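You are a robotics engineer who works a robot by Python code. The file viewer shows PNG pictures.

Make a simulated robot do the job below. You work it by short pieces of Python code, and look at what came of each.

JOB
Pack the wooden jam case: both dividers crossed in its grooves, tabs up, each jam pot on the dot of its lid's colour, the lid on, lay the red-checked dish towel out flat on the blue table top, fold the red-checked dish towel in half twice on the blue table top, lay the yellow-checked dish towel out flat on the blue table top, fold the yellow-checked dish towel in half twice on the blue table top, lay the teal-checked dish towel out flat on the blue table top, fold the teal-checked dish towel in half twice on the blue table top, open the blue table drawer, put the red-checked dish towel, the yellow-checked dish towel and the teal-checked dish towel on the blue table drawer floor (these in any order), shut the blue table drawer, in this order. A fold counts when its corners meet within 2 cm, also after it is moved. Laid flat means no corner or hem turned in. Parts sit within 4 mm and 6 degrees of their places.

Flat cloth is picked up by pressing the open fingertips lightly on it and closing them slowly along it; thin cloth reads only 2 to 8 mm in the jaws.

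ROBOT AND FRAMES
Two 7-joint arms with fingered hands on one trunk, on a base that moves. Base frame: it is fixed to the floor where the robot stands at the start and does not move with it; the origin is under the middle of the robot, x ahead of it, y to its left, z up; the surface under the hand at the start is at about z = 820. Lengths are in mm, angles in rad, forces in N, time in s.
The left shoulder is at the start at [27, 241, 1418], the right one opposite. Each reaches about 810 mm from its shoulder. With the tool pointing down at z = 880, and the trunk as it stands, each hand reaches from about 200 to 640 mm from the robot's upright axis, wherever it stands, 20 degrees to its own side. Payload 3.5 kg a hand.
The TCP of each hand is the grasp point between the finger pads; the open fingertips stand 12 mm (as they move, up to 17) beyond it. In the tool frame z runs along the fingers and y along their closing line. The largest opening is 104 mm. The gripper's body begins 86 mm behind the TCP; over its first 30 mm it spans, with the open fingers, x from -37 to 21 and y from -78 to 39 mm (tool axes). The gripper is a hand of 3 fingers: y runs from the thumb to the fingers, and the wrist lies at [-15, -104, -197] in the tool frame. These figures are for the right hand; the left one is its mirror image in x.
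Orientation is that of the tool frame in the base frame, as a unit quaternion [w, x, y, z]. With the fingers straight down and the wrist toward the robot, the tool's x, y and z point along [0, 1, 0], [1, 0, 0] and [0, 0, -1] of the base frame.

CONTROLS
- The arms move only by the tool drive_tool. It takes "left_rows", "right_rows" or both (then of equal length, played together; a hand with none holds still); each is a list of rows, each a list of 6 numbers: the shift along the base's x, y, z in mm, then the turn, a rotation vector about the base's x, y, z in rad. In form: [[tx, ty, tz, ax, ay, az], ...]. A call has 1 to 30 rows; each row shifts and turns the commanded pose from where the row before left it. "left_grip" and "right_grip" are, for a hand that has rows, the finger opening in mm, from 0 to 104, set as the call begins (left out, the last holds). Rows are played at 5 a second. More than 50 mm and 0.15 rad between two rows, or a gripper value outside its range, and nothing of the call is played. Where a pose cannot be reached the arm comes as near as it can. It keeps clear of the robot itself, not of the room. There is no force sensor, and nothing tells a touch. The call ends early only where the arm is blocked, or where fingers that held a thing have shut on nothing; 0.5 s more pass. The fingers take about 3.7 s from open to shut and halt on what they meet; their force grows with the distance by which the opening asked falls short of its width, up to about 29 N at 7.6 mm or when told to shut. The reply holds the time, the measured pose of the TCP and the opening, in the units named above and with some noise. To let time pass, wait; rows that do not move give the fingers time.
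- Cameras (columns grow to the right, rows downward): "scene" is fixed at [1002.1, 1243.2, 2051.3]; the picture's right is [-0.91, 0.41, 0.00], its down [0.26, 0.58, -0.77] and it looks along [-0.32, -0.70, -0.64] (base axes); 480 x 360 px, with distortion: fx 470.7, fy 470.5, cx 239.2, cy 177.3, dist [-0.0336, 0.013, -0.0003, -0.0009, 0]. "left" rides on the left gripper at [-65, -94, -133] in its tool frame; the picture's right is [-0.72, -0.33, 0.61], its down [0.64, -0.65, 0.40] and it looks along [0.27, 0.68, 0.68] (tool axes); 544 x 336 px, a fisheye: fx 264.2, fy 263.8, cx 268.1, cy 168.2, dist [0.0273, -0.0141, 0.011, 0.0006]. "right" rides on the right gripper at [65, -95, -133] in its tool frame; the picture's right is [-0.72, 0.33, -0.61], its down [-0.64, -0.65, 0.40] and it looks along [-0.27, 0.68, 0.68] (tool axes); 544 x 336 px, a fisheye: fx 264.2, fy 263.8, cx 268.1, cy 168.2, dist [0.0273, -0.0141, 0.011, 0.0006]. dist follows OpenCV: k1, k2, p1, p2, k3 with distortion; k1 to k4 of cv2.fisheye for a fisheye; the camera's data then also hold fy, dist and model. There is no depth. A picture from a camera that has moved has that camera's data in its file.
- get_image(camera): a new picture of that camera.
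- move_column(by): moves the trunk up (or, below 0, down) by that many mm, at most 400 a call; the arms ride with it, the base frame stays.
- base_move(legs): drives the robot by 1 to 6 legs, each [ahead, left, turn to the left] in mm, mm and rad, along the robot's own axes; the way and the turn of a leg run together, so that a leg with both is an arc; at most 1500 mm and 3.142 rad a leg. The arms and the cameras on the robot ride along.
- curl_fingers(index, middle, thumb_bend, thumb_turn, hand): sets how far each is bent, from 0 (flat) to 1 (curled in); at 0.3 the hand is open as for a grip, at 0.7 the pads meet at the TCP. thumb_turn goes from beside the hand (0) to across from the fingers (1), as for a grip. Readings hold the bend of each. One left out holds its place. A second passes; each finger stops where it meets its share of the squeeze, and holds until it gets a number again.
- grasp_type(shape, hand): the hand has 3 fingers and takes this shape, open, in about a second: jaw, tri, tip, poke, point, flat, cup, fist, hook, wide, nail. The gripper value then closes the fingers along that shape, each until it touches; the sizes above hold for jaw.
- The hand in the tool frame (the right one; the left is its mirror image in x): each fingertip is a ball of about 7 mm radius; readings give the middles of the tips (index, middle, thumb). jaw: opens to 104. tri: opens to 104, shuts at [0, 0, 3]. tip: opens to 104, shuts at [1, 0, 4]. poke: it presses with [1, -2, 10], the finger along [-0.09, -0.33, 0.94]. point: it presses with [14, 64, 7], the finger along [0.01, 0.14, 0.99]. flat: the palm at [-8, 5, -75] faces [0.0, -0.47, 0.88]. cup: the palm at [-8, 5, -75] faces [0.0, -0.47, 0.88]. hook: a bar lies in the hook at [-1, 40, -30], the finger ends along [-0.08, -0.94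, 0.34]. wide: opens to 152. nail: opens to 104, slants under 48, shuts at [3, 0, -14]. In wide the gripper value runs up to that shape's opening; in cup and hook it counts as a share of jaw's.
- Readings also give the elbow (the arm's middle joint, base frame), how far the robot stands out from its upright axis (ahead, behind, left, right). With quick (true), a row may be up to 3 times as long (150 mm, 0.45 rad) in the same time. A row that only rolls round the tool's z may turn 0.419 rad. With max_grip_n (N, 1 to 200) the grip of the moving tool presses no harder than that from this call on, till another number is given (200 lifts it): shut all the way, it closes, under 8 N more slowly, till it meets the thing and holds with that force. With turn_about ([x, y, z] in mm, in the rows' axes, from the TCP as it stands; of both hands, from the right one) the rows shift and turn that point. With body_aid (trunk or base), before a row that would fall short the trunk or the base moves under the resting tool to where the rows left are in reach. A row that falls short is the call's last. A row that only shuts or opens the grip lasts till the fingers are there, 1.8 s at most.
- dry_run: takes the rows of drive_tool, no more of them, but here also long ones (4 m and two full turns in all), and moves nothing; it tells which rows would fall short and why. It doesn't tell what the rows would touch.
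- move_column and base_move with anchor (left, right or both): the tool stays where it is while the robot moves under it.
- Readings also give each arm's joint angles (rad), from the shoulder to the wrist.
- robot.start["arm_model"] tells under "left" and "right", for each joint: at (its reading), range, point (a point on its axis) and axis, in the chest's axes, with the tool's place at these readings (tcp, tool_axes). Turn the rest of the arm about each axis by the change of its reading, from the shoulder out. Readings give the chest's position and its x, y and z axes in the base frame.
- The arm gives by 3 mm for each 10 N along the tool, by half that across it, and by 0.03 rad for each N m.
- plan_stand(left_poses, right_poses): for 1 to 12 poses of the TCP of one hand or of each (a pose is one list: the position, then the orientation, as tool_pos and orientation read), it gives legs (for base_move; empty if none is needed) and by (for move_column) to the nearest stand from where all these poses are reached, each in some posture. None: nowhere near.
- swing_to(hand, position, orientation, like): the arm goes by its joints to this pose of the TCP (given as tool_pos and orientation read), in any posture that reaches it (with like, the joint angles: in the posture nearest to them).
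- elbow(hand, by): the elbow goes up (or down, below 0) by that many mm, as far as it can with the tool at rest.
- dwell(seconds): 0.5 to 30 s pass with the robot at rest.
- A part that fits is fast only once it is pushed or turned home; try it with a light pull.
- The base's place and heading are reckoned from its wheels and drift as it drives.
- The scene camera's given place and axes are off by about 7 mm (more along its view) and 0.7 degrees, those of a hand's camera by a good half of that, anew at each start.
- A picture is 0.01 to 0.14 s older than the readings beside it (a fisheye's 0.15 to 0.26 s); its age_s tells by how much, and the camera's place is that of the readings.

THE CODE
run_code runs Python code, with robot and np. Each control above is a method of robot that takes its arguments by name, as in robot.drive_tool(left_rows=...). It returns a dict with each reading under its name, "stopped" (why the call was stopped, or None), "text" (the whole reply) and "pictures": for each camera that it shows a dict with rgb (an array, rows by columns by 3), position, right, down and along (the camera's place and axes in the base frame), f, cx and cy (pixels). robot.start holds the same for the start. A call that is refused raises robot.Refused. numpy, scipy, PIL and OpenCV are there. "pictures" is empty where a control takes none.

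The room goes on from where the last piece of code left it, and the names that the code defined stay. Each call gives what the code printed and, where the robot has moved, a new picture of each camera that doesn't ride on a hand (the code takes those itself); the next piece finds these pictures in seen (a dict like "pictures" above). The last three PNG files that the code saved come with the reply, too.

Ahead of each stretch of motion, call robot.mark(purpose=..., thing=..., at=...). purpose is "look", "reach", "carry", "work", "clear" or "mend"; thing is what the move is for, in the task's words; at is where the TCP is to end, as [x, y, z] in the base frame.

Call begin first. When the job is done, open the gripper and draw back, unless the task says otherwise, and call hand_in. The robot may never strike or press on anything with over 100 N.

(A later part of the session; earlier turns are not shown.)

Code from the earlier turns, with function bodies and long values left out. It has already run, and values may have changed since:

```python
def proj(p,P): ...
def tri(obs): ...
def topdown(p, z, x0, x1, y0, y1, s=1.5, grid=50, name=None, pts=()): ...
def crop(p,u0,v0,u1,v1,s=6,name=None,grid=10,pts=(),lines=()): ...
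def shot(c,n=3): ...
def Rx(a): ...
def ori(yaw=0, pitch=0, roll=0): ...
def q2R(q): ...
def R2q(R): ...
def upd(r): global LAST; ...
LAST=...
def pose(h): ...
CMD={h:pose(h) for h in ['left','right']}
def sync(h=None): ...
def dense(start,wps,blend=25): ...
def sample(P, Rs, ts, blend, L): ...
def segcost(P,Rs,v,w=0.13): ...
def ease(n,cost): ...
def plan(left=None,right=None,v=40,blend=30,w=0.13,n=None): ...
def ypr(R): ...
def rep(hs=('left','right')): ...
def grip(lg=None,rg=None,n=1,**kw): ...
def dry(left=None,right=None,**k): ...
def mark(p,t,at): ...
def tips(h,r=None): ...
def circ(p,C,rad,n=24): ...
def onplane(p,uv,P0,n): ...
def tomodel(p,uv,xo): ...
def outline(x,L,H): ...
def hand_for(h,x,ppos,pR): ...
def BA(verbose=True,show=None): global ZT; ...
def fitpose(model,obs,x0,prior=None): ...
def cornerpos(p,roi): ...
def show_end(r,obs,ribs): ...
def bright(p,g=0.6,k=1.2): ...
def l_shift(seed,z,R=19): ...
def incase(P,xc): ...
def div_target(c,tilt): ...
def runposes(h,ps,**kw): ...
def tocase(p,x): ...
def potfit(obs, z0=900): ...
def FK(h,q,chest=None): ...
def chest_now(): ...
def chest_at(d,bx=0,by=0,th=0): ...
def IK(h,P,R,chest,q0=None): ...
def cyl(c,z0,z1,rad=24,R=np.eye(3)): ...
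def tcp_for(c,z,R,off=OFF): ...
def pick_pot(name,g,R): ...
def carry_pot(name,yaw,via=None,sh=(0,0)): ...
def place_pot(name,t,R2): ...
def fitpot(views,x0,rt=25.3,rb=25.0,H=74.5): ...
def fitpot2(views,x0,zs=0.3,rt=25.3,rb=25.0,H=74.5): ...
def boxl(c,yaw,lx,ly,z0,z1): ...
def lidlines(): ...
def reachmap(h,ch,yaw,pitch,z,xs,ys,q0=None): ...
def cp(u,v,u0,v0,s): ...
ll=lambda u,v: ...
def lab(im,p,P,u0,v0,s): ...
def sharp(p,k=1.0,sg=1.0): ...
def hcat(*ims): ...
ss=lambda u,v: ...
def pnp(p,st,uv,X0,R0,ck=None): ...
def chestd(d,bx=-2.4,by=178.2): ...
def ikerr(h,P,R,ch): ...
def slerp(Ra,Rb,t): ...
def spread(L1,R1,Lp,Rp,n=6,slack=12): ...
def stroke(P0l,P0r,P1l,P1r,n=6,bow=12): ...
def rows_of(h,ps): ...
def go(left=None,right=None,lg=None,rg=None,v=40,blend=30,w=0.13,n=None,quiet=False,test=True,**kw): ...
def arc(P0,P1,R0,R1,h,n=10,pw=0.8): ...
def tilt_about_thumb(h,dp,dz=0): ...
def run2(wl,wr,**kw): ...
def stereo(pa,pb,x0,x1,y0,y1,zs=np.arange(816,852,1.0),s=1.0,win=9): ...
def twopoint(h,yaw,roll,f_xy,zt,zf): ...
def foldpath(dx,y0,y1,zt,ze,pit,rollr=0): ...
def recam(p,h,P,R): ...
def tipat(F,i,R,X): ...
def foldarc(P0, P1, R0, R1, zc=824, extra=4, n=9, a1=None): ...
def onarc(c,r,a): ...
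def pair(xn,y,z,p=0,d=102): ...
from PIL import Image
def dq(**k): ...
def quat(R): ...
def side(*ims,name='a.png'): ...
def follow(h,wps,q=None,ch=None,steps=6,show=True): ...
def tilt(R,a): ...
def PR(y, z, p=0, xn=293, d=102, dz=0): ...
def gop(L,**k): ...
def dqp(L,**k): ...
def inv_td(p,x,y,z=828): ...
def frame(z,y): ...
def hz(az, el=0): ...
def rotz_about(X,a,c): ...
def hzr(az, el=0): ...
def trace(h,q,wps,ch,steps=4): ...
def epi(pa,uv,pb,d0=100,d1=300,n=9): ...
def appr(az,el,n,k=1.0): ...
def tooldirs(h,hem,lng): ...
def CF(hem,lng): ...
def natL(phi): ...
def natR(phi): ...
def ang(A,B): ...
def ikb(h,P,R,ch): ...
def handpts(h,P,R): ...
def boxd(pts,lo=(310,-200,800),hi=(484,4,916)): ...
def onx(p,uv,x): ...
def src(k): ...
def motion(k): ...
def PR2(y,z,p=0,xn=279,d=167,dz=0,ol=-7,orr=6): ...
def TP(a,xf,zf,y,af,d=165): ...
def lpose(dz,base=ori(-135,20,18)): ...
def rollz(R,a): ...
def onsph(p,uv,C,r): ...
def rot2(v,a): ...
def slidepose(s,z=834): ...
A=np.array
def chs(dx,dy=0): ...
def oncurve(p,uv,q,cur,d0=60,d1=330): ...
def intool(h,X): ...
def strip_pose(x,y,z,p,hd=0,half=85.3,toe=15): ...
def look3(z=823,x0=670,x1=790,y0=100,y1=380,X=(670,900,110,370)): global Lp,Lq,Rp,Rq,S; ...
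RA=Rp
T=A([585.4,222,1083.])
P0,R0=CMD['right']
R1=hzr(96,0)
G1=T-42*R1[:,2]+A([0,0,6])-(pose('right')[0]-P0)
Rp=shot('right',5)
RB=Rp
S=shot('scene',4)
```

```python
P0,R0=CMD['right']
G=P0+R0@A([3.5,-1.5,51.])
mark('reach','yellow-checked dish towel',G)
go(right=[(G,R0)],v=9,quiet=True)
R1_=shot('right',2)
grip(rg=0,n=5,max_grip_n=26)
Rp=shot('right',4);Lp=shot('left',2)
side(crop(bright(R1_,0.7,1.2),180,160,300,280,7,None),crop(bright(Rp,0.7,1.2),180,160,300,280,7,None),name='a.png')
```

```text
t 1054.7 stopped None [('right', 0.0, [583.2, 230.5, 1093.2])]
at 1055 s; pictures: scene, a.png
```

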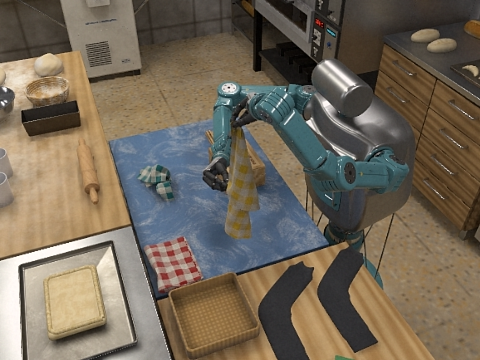

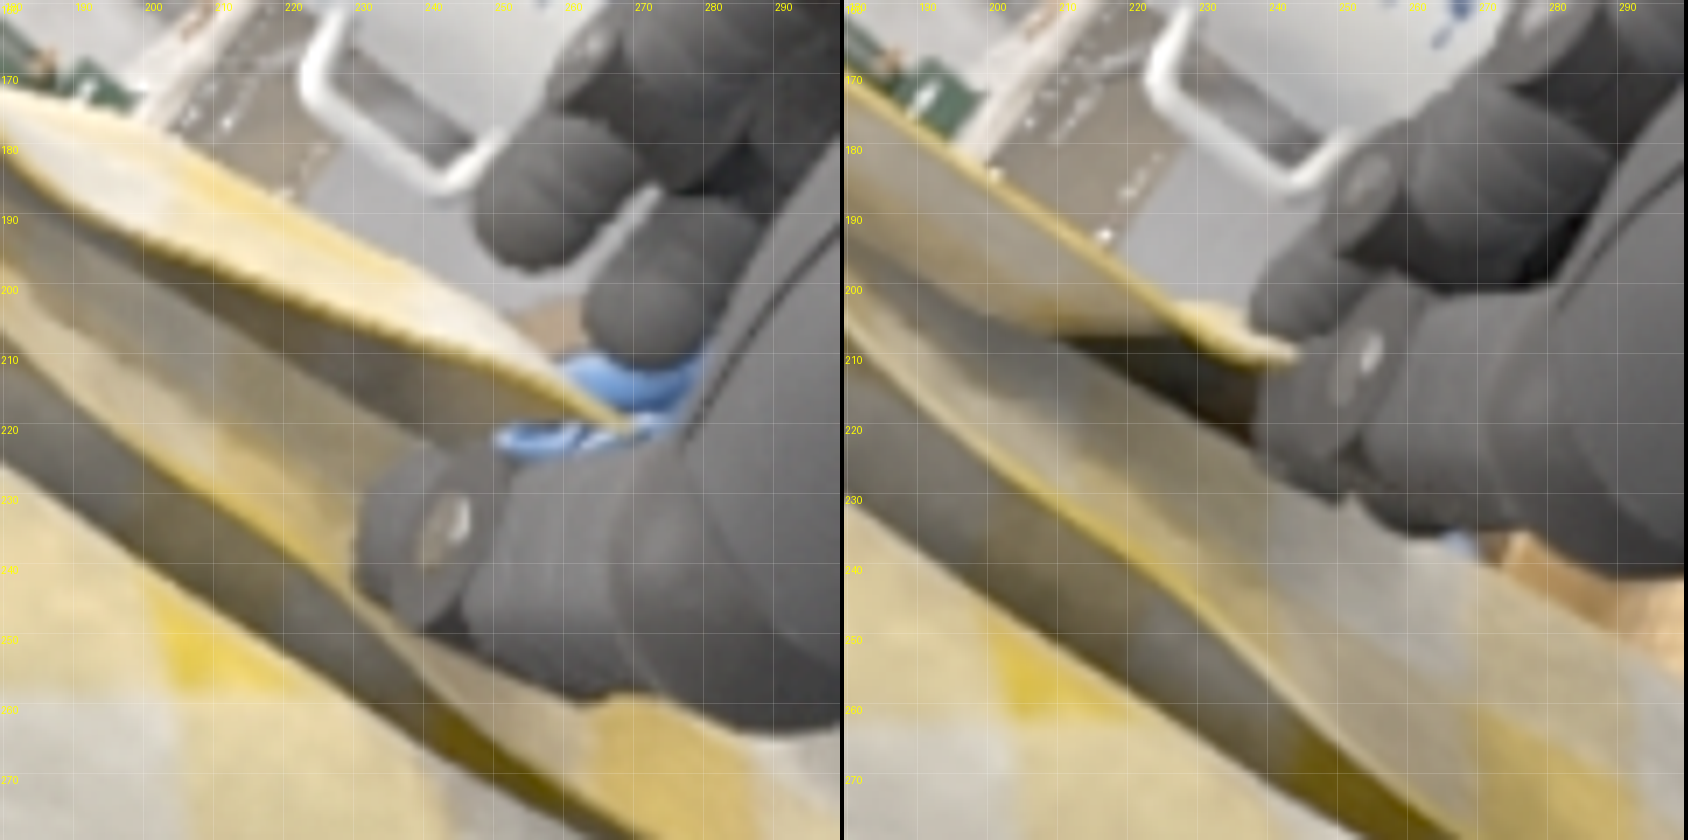

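```python
RLh=ori(-120,20,48); RRh=ori(0,0,28)
Rl,Rr=CMD['left'][1],CMD['right'][1]
Lw=[((555,290,1335),slerp(Rl,RLh,0.35)),((545,320,1318),slerp(Rl,RLh,0.75)),((535,335,1292),RLh),((530,338,1280),RLh)]
Rw=[((570,150,1135),slerp(Rr,RRh,0.33)),((550,98,1200),slerp(Rr,RRh,0.72)),((535,84,1262),RRh),((530,84,1280),RRh)]
print(dq(left=Lw,right=Rw,v=22)); follow('left',Lw); follow('right',Rw)
rows,end=plan(Lw,Rw,20,30,0.1,None)
pl=CMD['left'][0]+np.cumsum(np.array(rows['left'])[:,:3],0); pr=CMD['right'][0]+np.cumsum(np.array(rows['right'])[:,:3],0)
D=np.linalg.norm(pl-pr,axis=1); print(np.linalg.norm(CMD['left'][0]-CMD['right'][0]),D.round())
```

```text
every row is in reach
   [ 555.  290. 1335.] [ 2.07  0.41 -0.64  1.01  2.01 -1.68 -1.24] 0.0 [ 379.  525. 1230.]
   [ 545.  320. 1318.] [ 1.92  0.55 -0.56  1.25  2.04 -1.58 -1.19] 0.0 [ 373.  567. 1188.]
   [ 535.  335. 1292.] [ 1.78  0.66 -0.5   1.44  2.07 -1.49 -1.16] 0.0 [ 362.  595. 1151.]
   [ 530.  338. 1280.] [ 1.73  0.69 -0.48  1.5   2.08 -1.48 -1.16] 0.0 [ 358.  603. 1140.]
   [ 570.  150. 1135.] [ 2.45  0.77 -2.21  1.94  2.53 -0.02  0.8 ] 0.0 [ 302. -253. 1256.]
   [ 550.   98. 1200.] [ 2.94  0.65 -2.44  1.84  2.51 -0.47  0.9 ] 0.0 [ 229. -226. 1347.]
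   [ 535.   84. 1262.] [ 2.94  0.58 -2.17  1.62  2.26 -0.97  1.02] 0.0 [ 230. -205. 1362.]
   [ 530.   84. 1280.] [ 2.94  0.58 -2.13  1.57  2.27 -1.03  1.01] 0.0 [ 229. -203. 1363.]
251.29334454119257 [248. 243. 241. 240. 243. 242. 241. 242. 246. 250. 248. 248. 251. 253. 254.]
at 1055 s; pictures: scene
```

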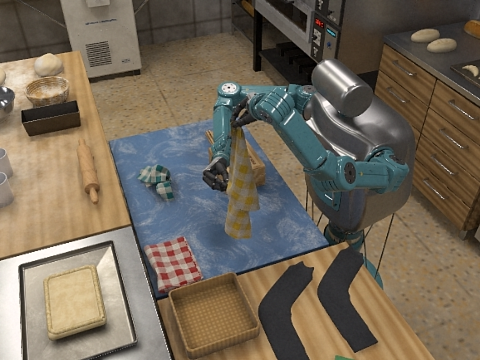

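```python
Rw=[((570,150,1135),slerp(Rr,RRh,0.33)),((550,100,1200),slerp(Rr,RRh,0.72)),((535,88,1262),RRh),((530,88,1280),RRh)]
mark('work','yellow-checked dish towel',Rw[-1][0])
go(left=Lw,right=Rw,v=20,w=0.1)
upd(robot.dwell(seconds=2.5))
S=shot('scene',3);Rp=shot('right',2);Lp=shot('left',2)
crop(bright(sharp(S),.7,1.2),190,90,300,270,5,'a.png')
side(Image.fromarray(bright(Lp,.8,1.1)['rgb']),Image.fromarray(bright(Rp,.8,1.1)['rgb']),name='b.png')
```

```text
t 1058.2 rows 15 stopped None
left [ 528.1  337.5 1281.7] [-120.3   20.1   48.2] w 0.0 err [-1.9 -0.5  1.7] [-0.2 -0.1 -0.2] q [1.72, 0.68, -0.47, 1.51, 2.08, -1.48, -1.15] elb [358.0, 602.0, 1139.0]
right [ 529.2   89.8 1280.7] [-0.3 -0.1 28.2] w 0.0 err [-0.8  1.8  0.7] [ 0.2  0.1 -0.3] q [2.75, 0.63, -1.84, 1.57, 2.06, -1.18, 1.14] elb [260.0, -214.0, 1337.0]
at 1061 s; pictures: scene, a.png, b.png
```

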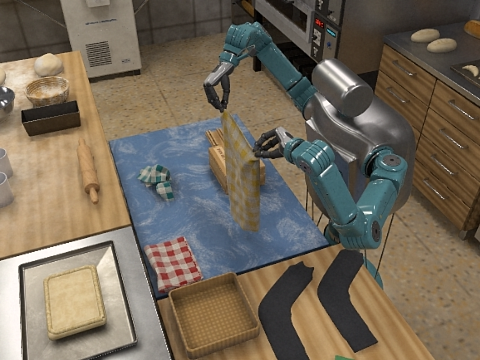

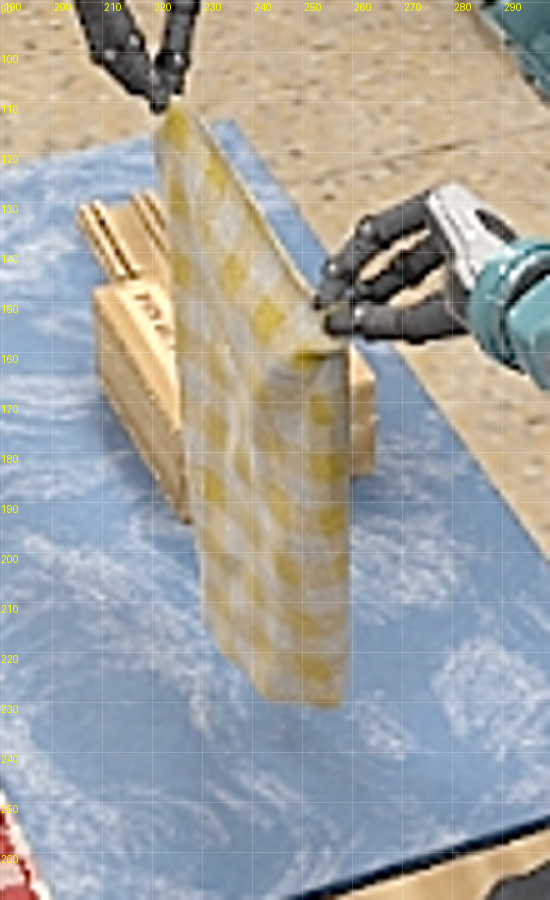

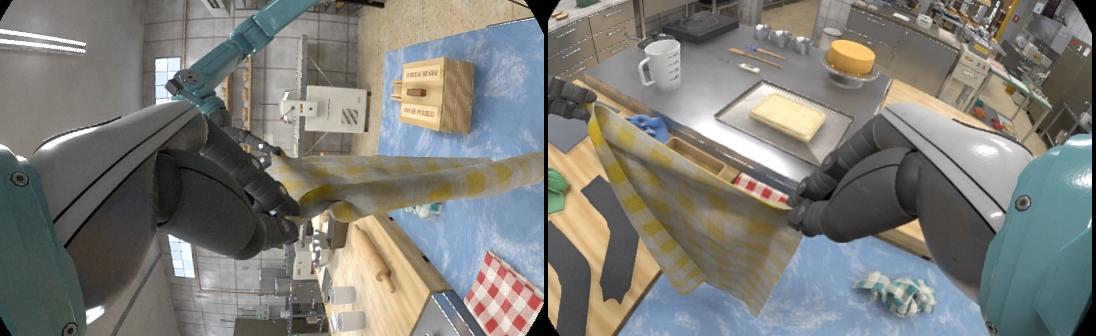

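```python
Rp=shot('right',5);Lp=shot('left',5)
side(crop(bright(sharp(Rp),.6,1.2),20,80,270,330,4,None),crop(bright(sharp(Lp),.6,1.2),265,140,400,250,5,None),name='a.png')
side(crop(bright(sharp(Rp),.55,1.2),25,85,105,185,9,None),crop(bright(sharp(S),.7,1.2),232,140,272,185,18,None),name='b.png')
```

```text
at 1061 s; pictures: a.png, b.png
```

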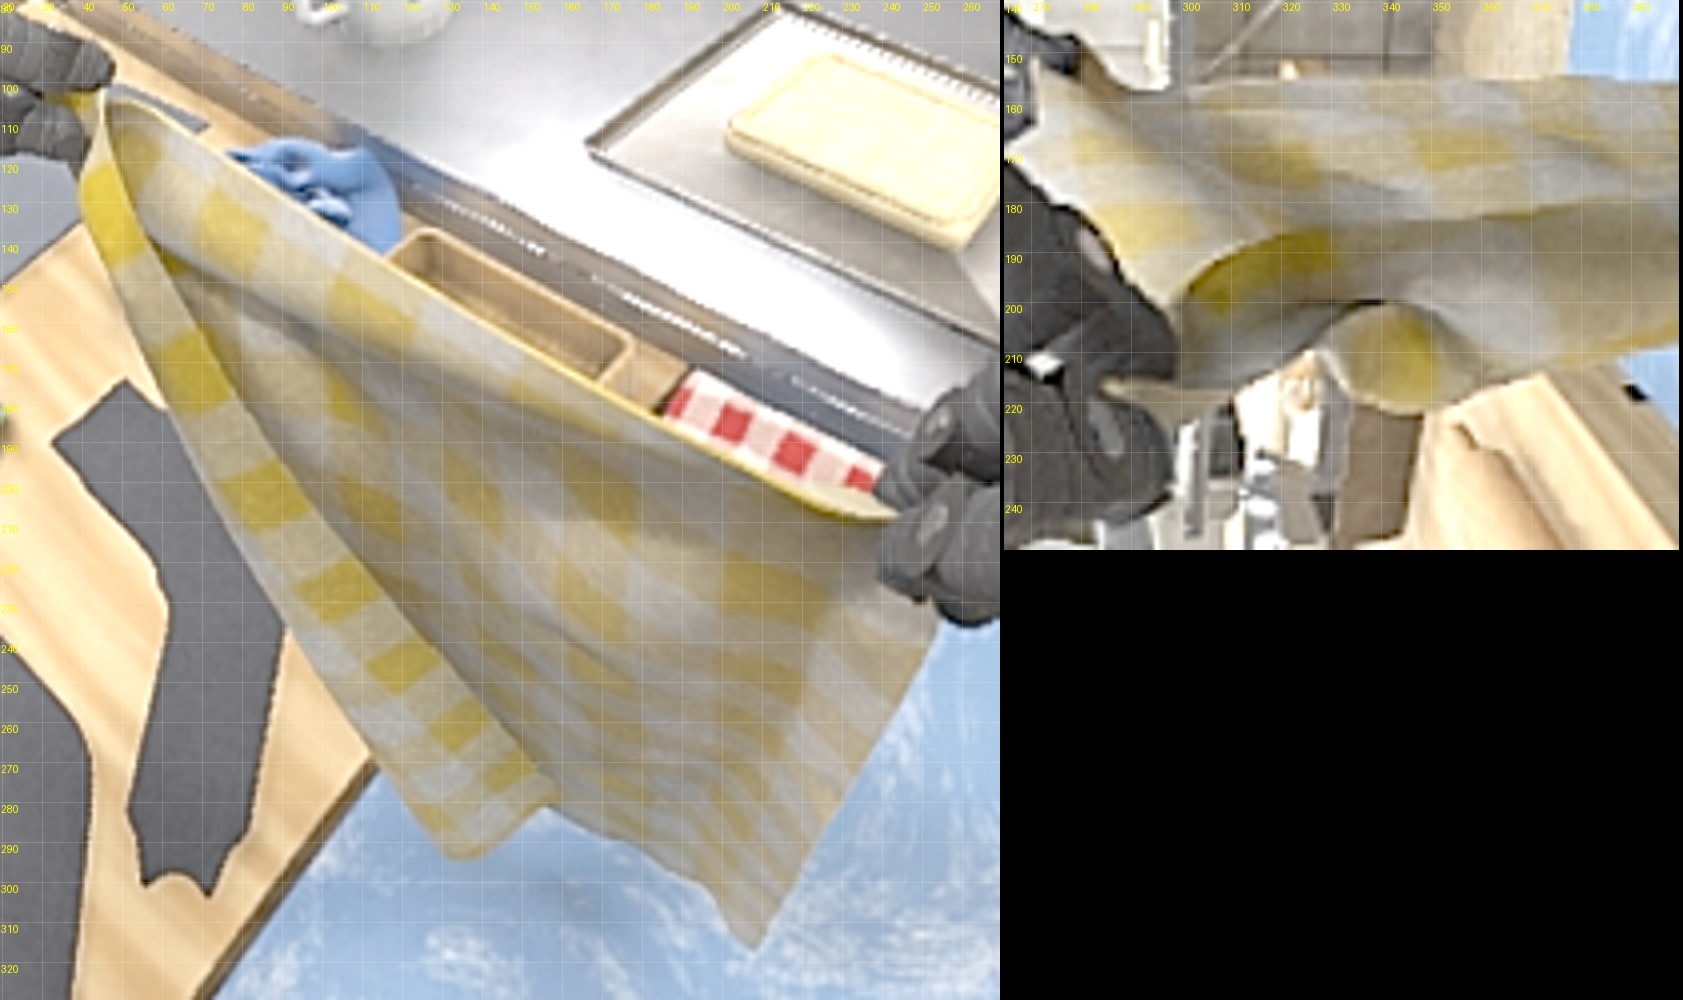

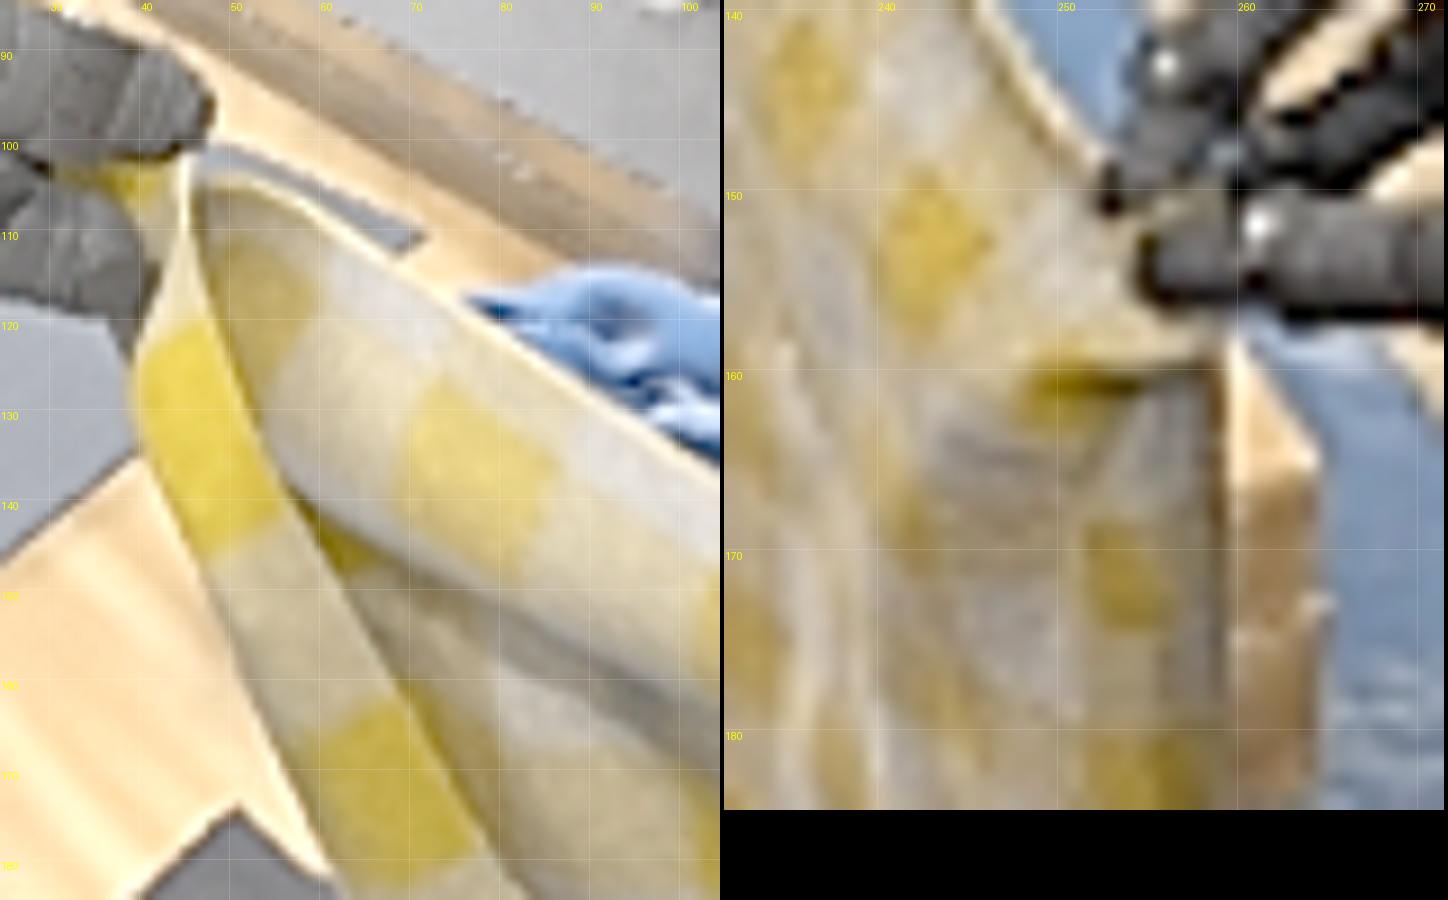

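```python
RRo=ori(0,0,-5)
Lw=[((532,325,1215),RLh),((532,255,1135),ori(-110,20,45)),((532,205,1105),ori(-100,20,40))]
Rw=[((531,105,1315),ori(0,0,18)),((531,130,1340),ori(0,0,5)),((531,145,1345),RRo)]
print(dq(left=Lw,right=Rw,v=22)); follow('left',Lw); follow('right',Rw)
rows,end=plan(Lw,Rw,22,30,0.1,None)
pl=CMD['left'][0]+np.cumsum(np.array(rows['left'])[:,:3],0); pr=CMD['right'][0]+np.cumsum(np.array(rows['right'])[:,:3],0)
D=np.linalg.norm(pl-pr,axis=1); print(D.round())
Lw2=[((515,250,1120),ori(-95,22,30)),((500,310,1105),ori(-50,25,-35)),((520,345,1075),hz(-88,0))]
out=trace('left',follow('left',Lw,show=False),[Lw[-1]]+Lw2,chest_now())
for o in out: print(o)
```

```text
every row is in reach
   [ 532.  325. 1215.] [ 1.51  0.73 -0.45  1.68  2.05 -1.37 -1.2 ] 0.0 [ 347.  614. 1091.]
   [ 532.  255. 1135.] [ 1.36  0.72 -0.6   1.98  1.72 -1.09 -0.93] 0.0 [ 342.  608. 1052.]
   [ 532.  205. 1105.] [ 1.39  0.62 -0.74  2.06  1.39 -1.05 -0.57] 0.0 [ 361.  581. 1049.]
   [ 531.  105. 1315.] [ 2.79  0.42 -1.83  1.3   2.08 -1.37  1.  ] 0.0 [ 266. -158. 1366.]
   [ 531.  130. 1340.] [ 2.81  0.15 -1.85  0.97  2.07 -1.57  0.82] 0.0 [ 269.  -77. 1383.]
   [ 531.  145. 1345.] [ 2.81 -0.04 -1.89  0.73  2.02 -1.7   0.67] 0.0 [ 271.  -19. 1380.]
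[246. 241. 240. 238. 233. 230. 231. 236. 240. 241. 245. 247.]
(array([ 1.41,  0.72, -0.65,  2.05,  1.6 , -1.15, -0.52]), np.float64(3.82509365739262e-05), array([ 346.07,  607.4 , 1062.39]))
(array([ 1.23,  0.87, -0.56,  1.84,  2.02, -1.16,  0.02]), np.float64(7.187900723171588e-05), array([ 304.06,  643.26, 1040.39]))
(array([ 0.64,  1.25, -0.52,  2.17,  2.24, -0.19,  0.63]), np.float64(0.0006055248339676367), array([ 184.41,  704.23, 1036.75]))
at 1061 s; pictures: scene
```

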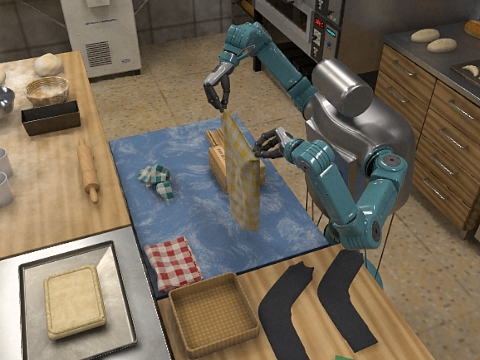

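```python
RRo=ori(0,0,0)
Lw=[((526,318,1215),RLh),((520,240,1135),ori(-110,20,45)),((515,185,1105),ori(-100,20,40))]
Rw=[((526,98,1315),ori(0,0,18)),((520,113,1340),ori(0,0,7)),((515,125,1345),RRo)]
mark('mend','yellow-checked dish towel',Lw[-1][0])
go(left=Lw,right=Rw,v=22,quiet=True)
grip(lg=28,n=4)
Lw2=[((500,235,1120),ori(-95,22,30)),((490,295,1105),ori(-50,25,-35)),((505,325,1075),hz(-88,0))]
go(left=Lw2,v=22,w=0.13,lg=22)
upd(robot.dwell(seconds=4))
S=shot('scene',3);Lp=shot('left',3);Rp=shot('right',2)
side(crop(bright(sharp(S),.7,1.2),195,80,295,245,5,None),crop(bright(Lp,.7,1.2),240,60,544,336,3,None),name='a.png')
crop(bright(Rp,.7,1.2),0,100,330,336,3,'b.png')
```

```text
t 1065.4 stopped None [('left', 28.8, [512.6, 185.3, 1106.4])]
t 1070.4 rows 22 stopped None
left [ 503.1  325.5 1076.8] [  1.8  -0.2 -90. ] w 20.6 err [-1.9  0.5  1.8] [-0.   0.2 -0.2] q [0.75, 1.3, -0.68, 2.26, 2.03, -0.08, 0.86] elb [186.0, 708.0, 1053.0]
at 1075 s; pictures: scene, a.png, b.png
```

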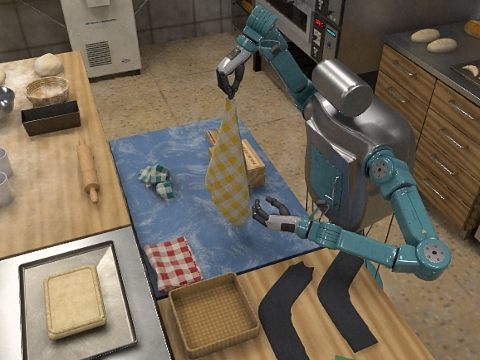

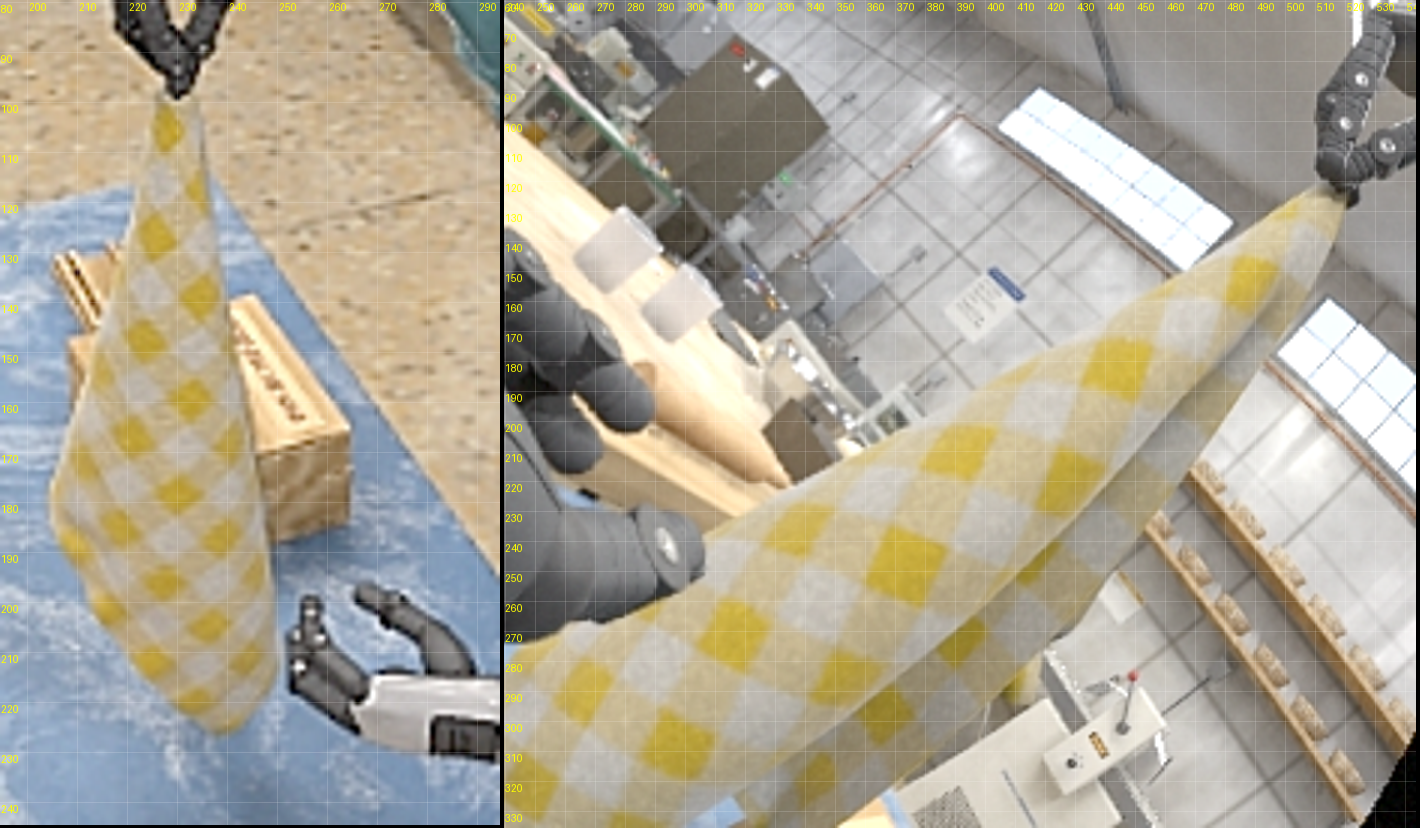

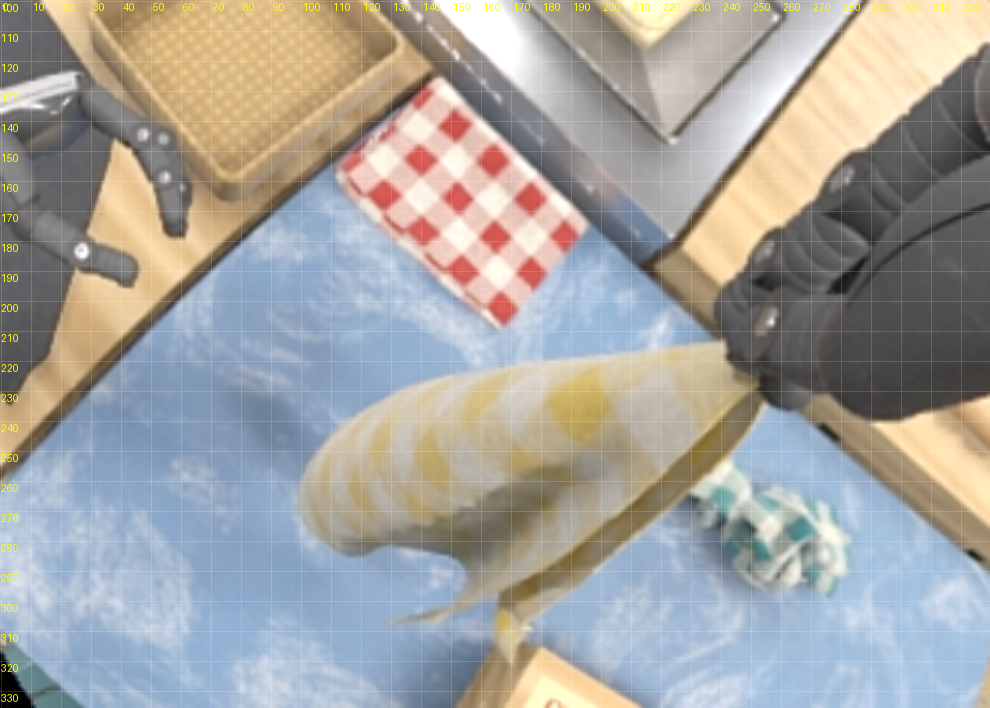

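```python
Lp=shot('left',4);Rp=shot('right',4)
side(crop(bright(sharp(Lp),.7,1.2),375,240,465,336,8,None),crop(bright(sharp(Rp),.7,1.2),115,255,215,336,8,None),name='a.png')
J=np.mean(tips('right'),0);print(J,Rp['position'],Lp['position'])
print([(x.round().tolist(),proj(Lp,x).round().tolist(),round(np.linalg.norm(x-J))) for x in epi(Rp,(166.5,320),None,340,460,7)])
print([(x.round().tolist(),proj(Lp,x).round().tolist(),round(np.linalg.norm(x-J))) for x in epi(Rp,(125,308),None,450,600,7)])
```

```text
[ 514.6   125.62 1342.9 ] [ 416.7   187.56 1482.88] [ 408.31  451.13 1136.14]
[([440.0, 85.0, 1159.0], [458.0, 263.0], 202), ([441.0, 79.0, 1140.0], [446.0, 272.0], 220), ([442.0, 73.0, 1121.0], [434.0, 281.0], 239), ([444.0, 67.0, 1102.0], [422.0, 288.0], 257), ([445.0, 61.0, 1083.0], [411.0, 296.0], 276), ([446.0, 55.0, 1064.0], [400.0, 302.0], 295), ([448.0, 49.0, 1045.0], [389.0, 308.0], 314)]
[([429.0, 115.0, 1039.0], [379.0, 326.0], 316), ([430.0, 111.0, 1014.0], [363.0, 334.0], 340), ([430.0, 107.0, 990.0], [348.0, 342.0], 364), ([431.0, 103.0, 965.0], [333.0, 349.0], 388), ([432.0, 99.0, 940.0], [320.0, 355.0], 412), ([432.0, 95.0, 916.0], [307.0, 360.0], 436), ([433.0, 91.0, 891.0], [295.0, 365.0], 461)]
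at 1075 s; pictures: a.png
```

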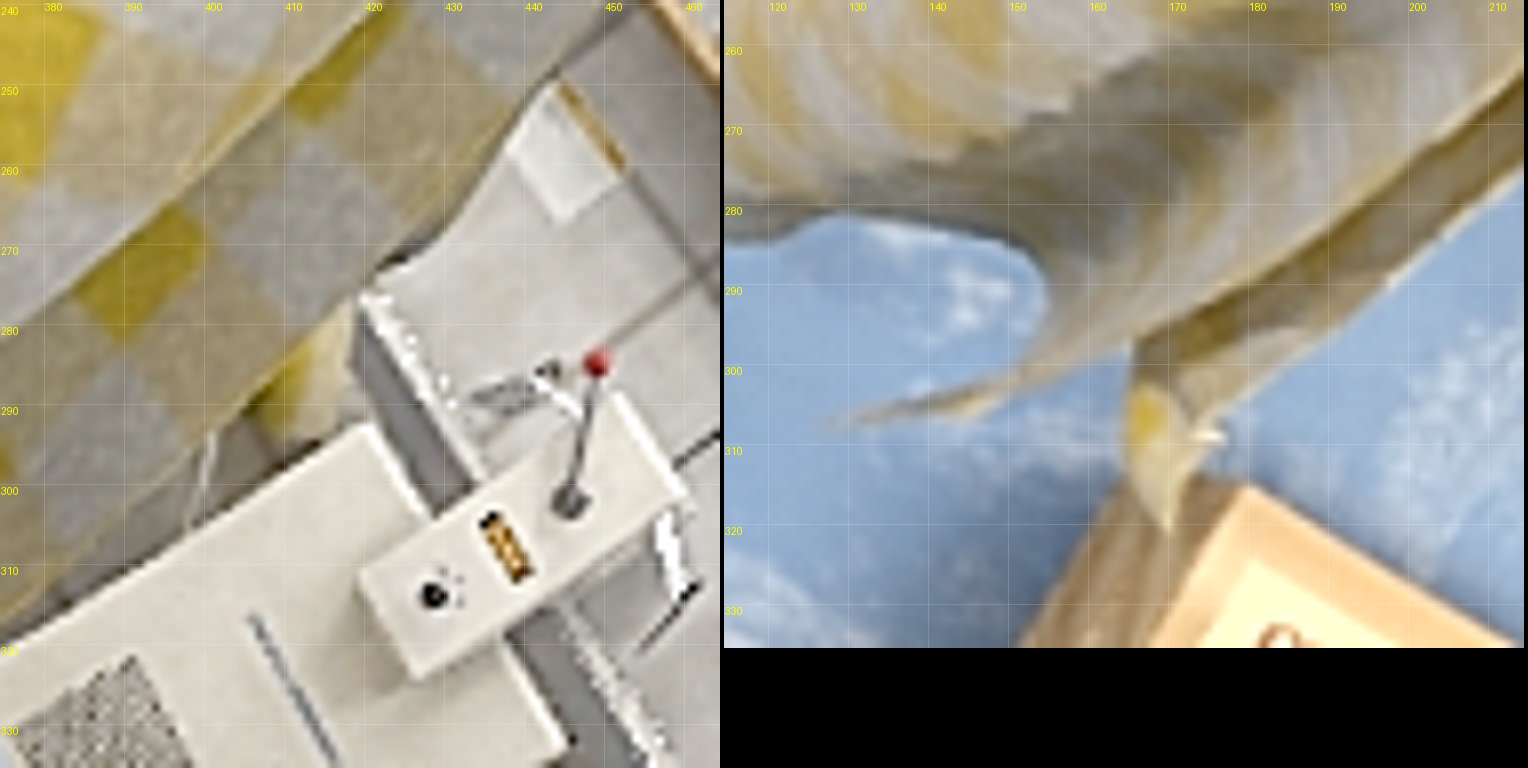

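```python
print(LAST['right_joint angles'],LAST["right joints allow a turn about the tool's z of"])
for (x,y,z,p,r) in ((450,100,1335,-35,0),(450,100,1335,-25,-15),(430,80,1335,-30,-20)):
    Rw=[((495,118,1342),ori(60,0,0)),((470,108,1338),ori(120,p*0.4,r*0.5)),((x,y,z),ori(180,p,r))]
    print(dq(right=Rw,v=20)); follow('right',Rw)
```

```text
Traceback (most recent call last):
  File "code533", line 1, in <module>
    print(LAST['right_joint angles'],LAST["right joints allow a turn about the tool's z of"])
                                     ~~~~^^^^^^^^^^^^^^^^^^^^^^^^^^^^^^^^^^^^^^^^^^^^^^^^^^^
KeyError: "right joints allow a turn about the tool's z of"
at 1075 s; pictures: none, as the robot has not moved
```

```python
print(LAST['right_joint angles'])
for (x,y,z,p,r) in ((450,100,1335,-35,0),(450,100,1335,-25,-15),(430,80,1335,-30,-20)):
    Rw=[((495,118,1342),ori(60,0,0)),((470,108,1338),ori(120,p*0.4,r*0.5)),((x,y,z),ori(180,p,r))]
    print(dq(right=Rw,v=20)); follow('right',Rw)
```

```text
[2.77, 0.138, -1.672, 0.958, 1.895, -1.724, 0.824]
right hand would fall short: row 15, 16, 17, 18, 19, 20, 21, 23, 25 (row 15: joint 5, 6 at its end (1 is at the shoulder); short by 2.0 mm and 0.122 rad; the last pose is in reach with the trunk moved
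   [ 495.  118. 1342.] [ 2.55  0.29 -1.36  0.93  2.13 -1.68 -0.1 ] 0.0 [ 317. -118. 1339.]
   [ 470.  108. 1338.] [ 2.73  0.08 -1.95  0.64  2.83 -1.98 -1.24] 26.3 [ 294.  -57. 1367.]
   [ 450.  100. 1335.] [ 2.94  0.11 -2.04  0.97  2.7  -1.98 -2.29] 29.5 [ 242.  -65. 1398.]
right hand would fall short: row 17, 18, 20, 21, 22, 23, 24, 25, 26 (row 17: joint 5, 6 at its end (1 is at the shoulder); short by 1.0 mm and 0.07 rad; the last pose is in reach with the trunk moved 
   [ 495.  118. 1342.] [ 2.55  0.29 -1.36  0.93  2.13 -1.68 -0.1 ] 0.0 [ 317. -118. 1339.]
   [ 470.  108. 1338.] [ 2.71  0.09 -1.9   0.59  2.83 -1.98 -1.3 ] 8.3 [ 298.  -60. 1363.]
   [ 450.  100. 1335.] [ 2.85  0.21 -1.96  0.96  2.83 -1.98 -2.35] 23.5 [ 263.  -97. 1384.]
every row is in reach
   [ 495.  118. 1342.] [ 2.55  0.29 -1.36  0.93  2.13 -1.68 -0.1 ] 0.0 [ 317. -118. 1339.]
   [ 470.  108. 1338.] [ 2.73  0.08 -1.94  0.58  2.83 -1.98 -1.34] 3.2 [ 294.  -56. 1367.]
   [ 430.   80. 1335.] [ 2.89  0.31 -1.94  1.04  2.83 -1.98 -2.39] 4.4 [ 250. -124. 1386.]
at 1075 s; pictures: scene
```

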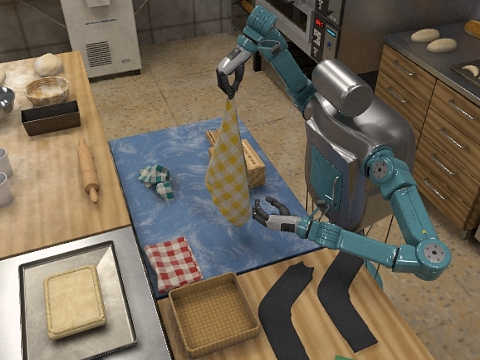

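```python
Rw=[((497,122,1340),ori(60,5,-5)),((478,126,1336),ori(120,-3,-22)),((460,130,1332),ori(180,-20,-35))]
t=dq(right=Rw,v=20); print(t); follow('right',Rw)
if 'every row' in t:
    mark('mend','yellow-checked dish towel',Rw[-1][0])
    go(right=Rw,left=[((560,360,1075),hz(-105,0))],v=20,w=0.1)
    upd(robot.dwell(seconds=5))
    S=shot('scene',3);Lp=shot('left',3);Rp=shot('right',2)
    side(crop(bright(sharp(S),.7,1.2),195,80,295,245,5,None),crop(bright(Lp,.7,1.2),240,60,544,336,3,None),name='a.png')
    crop(bright(Rp,.7,1.2),0,60,400,336,3,'b.png')
```

```text
right hand would fall short: row 26 (row 26: joint 5, 6 at its end (1 is at the shoulder); short by 1.0 mm and 0.087 rad; the last pose is in reach with the trunk moved by 100.0 mm; with body_aid the 
   [ 497.  122. 1340.] [ 2.55  0.38 -1.35  1.12  2.08 -1.55 -0.05] 0.0 [ 312. -144. 1335.]
   [ 478.  126. 1336.] [ 2.42  0.25 -1.11  0.89  2.25 -1.83 -1.09] 0.0 [ 340. -109. 1317.]
   [ 460.  130. 1332.] [ 2.61  0.24 -1.66  0.83  2.83 -1.98 -2.36] 10.1 [ 312. -104. 1347.]
at 1075 s; pictures: scene
```

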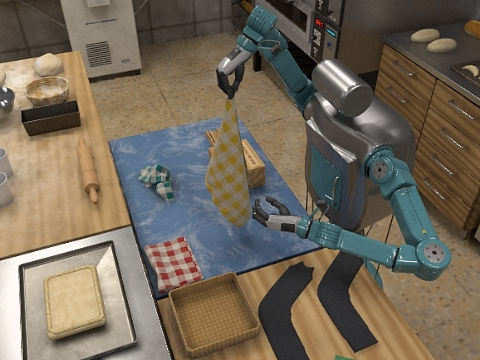

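```python
Rw=[((497,122,1338),ori(60,5,-5)),((478,126,1332),ori(120,-8,-22)),((460,130,1328),ori(178,-32,-35))]
t=dq(right=Rw,v=20); print(t); follow('right',Rw)
if 'every row' in t:
    mark('mend','yellow-checked dish towel',Rw[-1][0])
    go(right=Rw,left=[((560,360,1075),hz(-105,0))],v=20,w=0.1)
    upd(robot.dwell(seconds=5))
    S=shot('scene',3);Lp=shot('left',3);Rp=shot('right',2)
    side(crop(bright(sharp(S),.7,1.2),195,80,295,245,5,None),crop(bright(Lp,.7,1.2),240,60,544,336,3,None),name='a.png')
    crop(bright(Rp,.7,1.2),0,60,400,336,3,'b.png')
```

```text
every row is in reach
   [ 497.  122. 1338.] [ 2.55  0.38 -1.35  1.13  2.08 -1.54 -0.05] 0.0 [ 313. -145. 1334.]
   [ 478.  126. 1332.] [ 2.45  0.23 -1.14  0.9   2.22 -1.85 -1.11] 0.0 [ 336. -103. 1323.]
   [ 460.  130. 1328.] [ 2.46  0.28 -1.19  1.    2.38 -1.98 -2.21] 0.0 [ 333. -117. 1323.]
t 1083.2 rows 35 stopped None
left [ 556.6  358.4 1076.5] [-14.9  -0.  -90. ] w 20.6 err [-3.4 -1.6  1.5] [ 0.  -0.   0.1] q [0.81, 0.9, -0.41, 1.7, 2.31, -0.86, 0.46] elb [250.0, 652.0, 981.0]
right [ 459.   130.9 1329.5] [177.9 -32.1 -35.2] w 0.0 err [-1.   0.9  1.5] [ 0.2 -0.1  0.1] q [2.41, 0.26, -1.08, 1.0, 2.3, -2.02, -2.16] elb [341.0, -111.0, 1315.0]
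at 1088 s; pictures: scene, a.png, b.png
```

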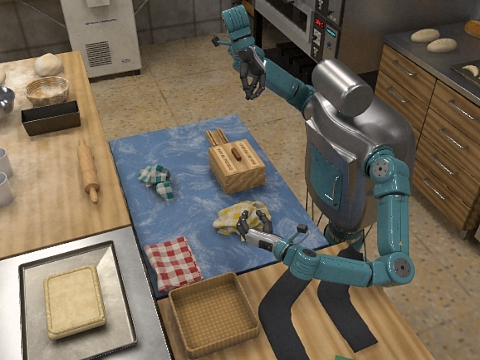

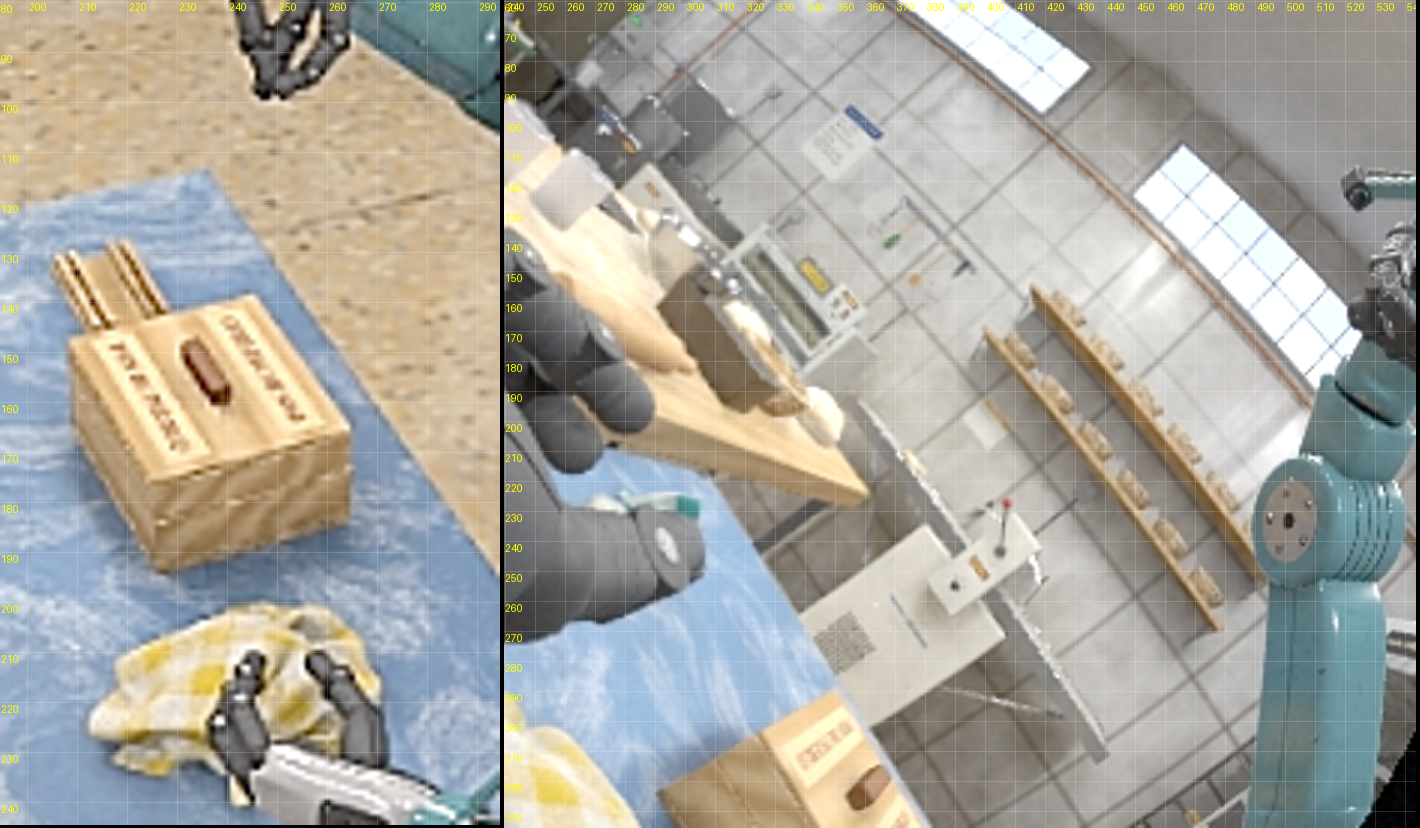

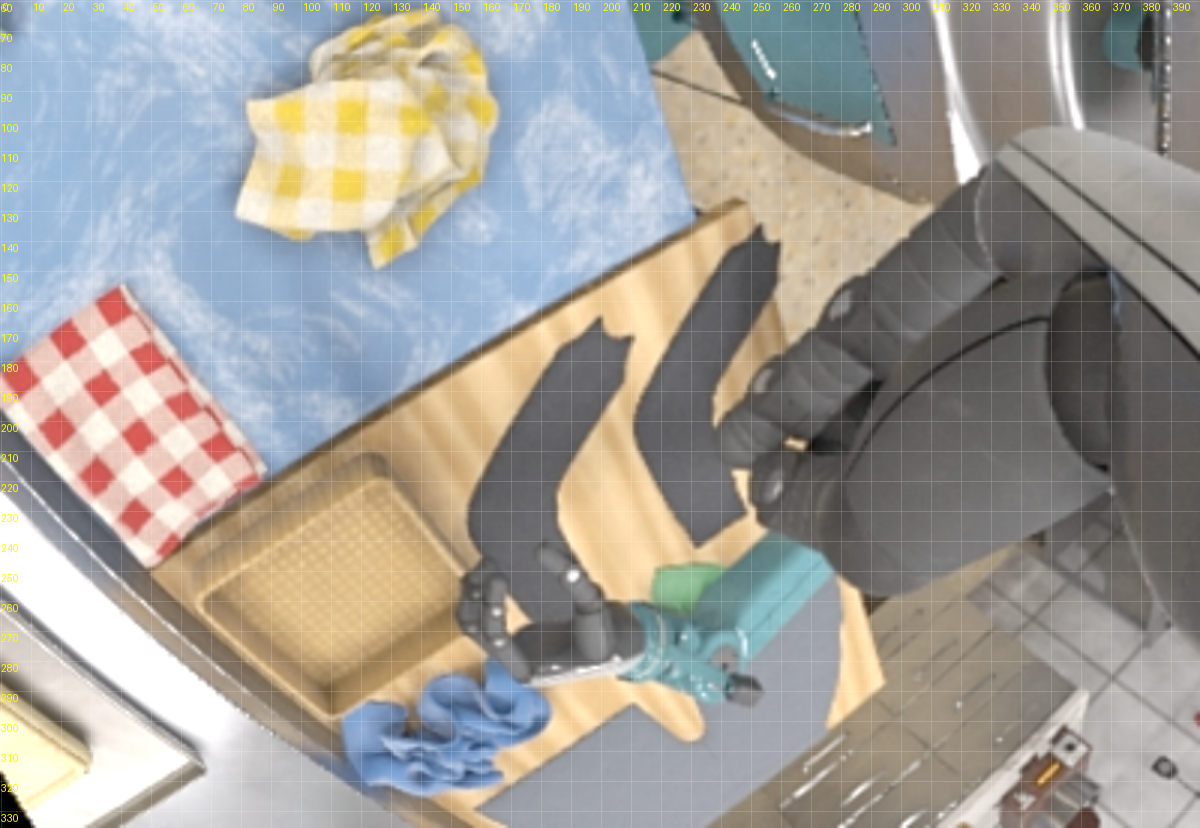

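```python
print(LAST['right_bend'],tips('right'),[intool('right',t) for t in tips('right')])
Rp=shot('right',8);S=shot('scene',8)
side(crop(sharp(Rp),65,50,175,160,8,None),crop(sharp(S),205,192,275,248,11,None),name='a.png')
topdown(Rp,830,380,620,0,260,4,name='b.png')
```

```text
[0.71, 0.71, 0.66, 1.0] [[ 461.1   128.1  1323.24]
 [ 455.65  144.52 1331.03]
 [ 459.02  133.7  1336.34]] [array([6. , 1.5, 3.8]), array([-12.9,   2.5,   5.1]), array([-5.6, -3.5, -3.1])]
at 1088 s; pictures: a.png, b.png
```

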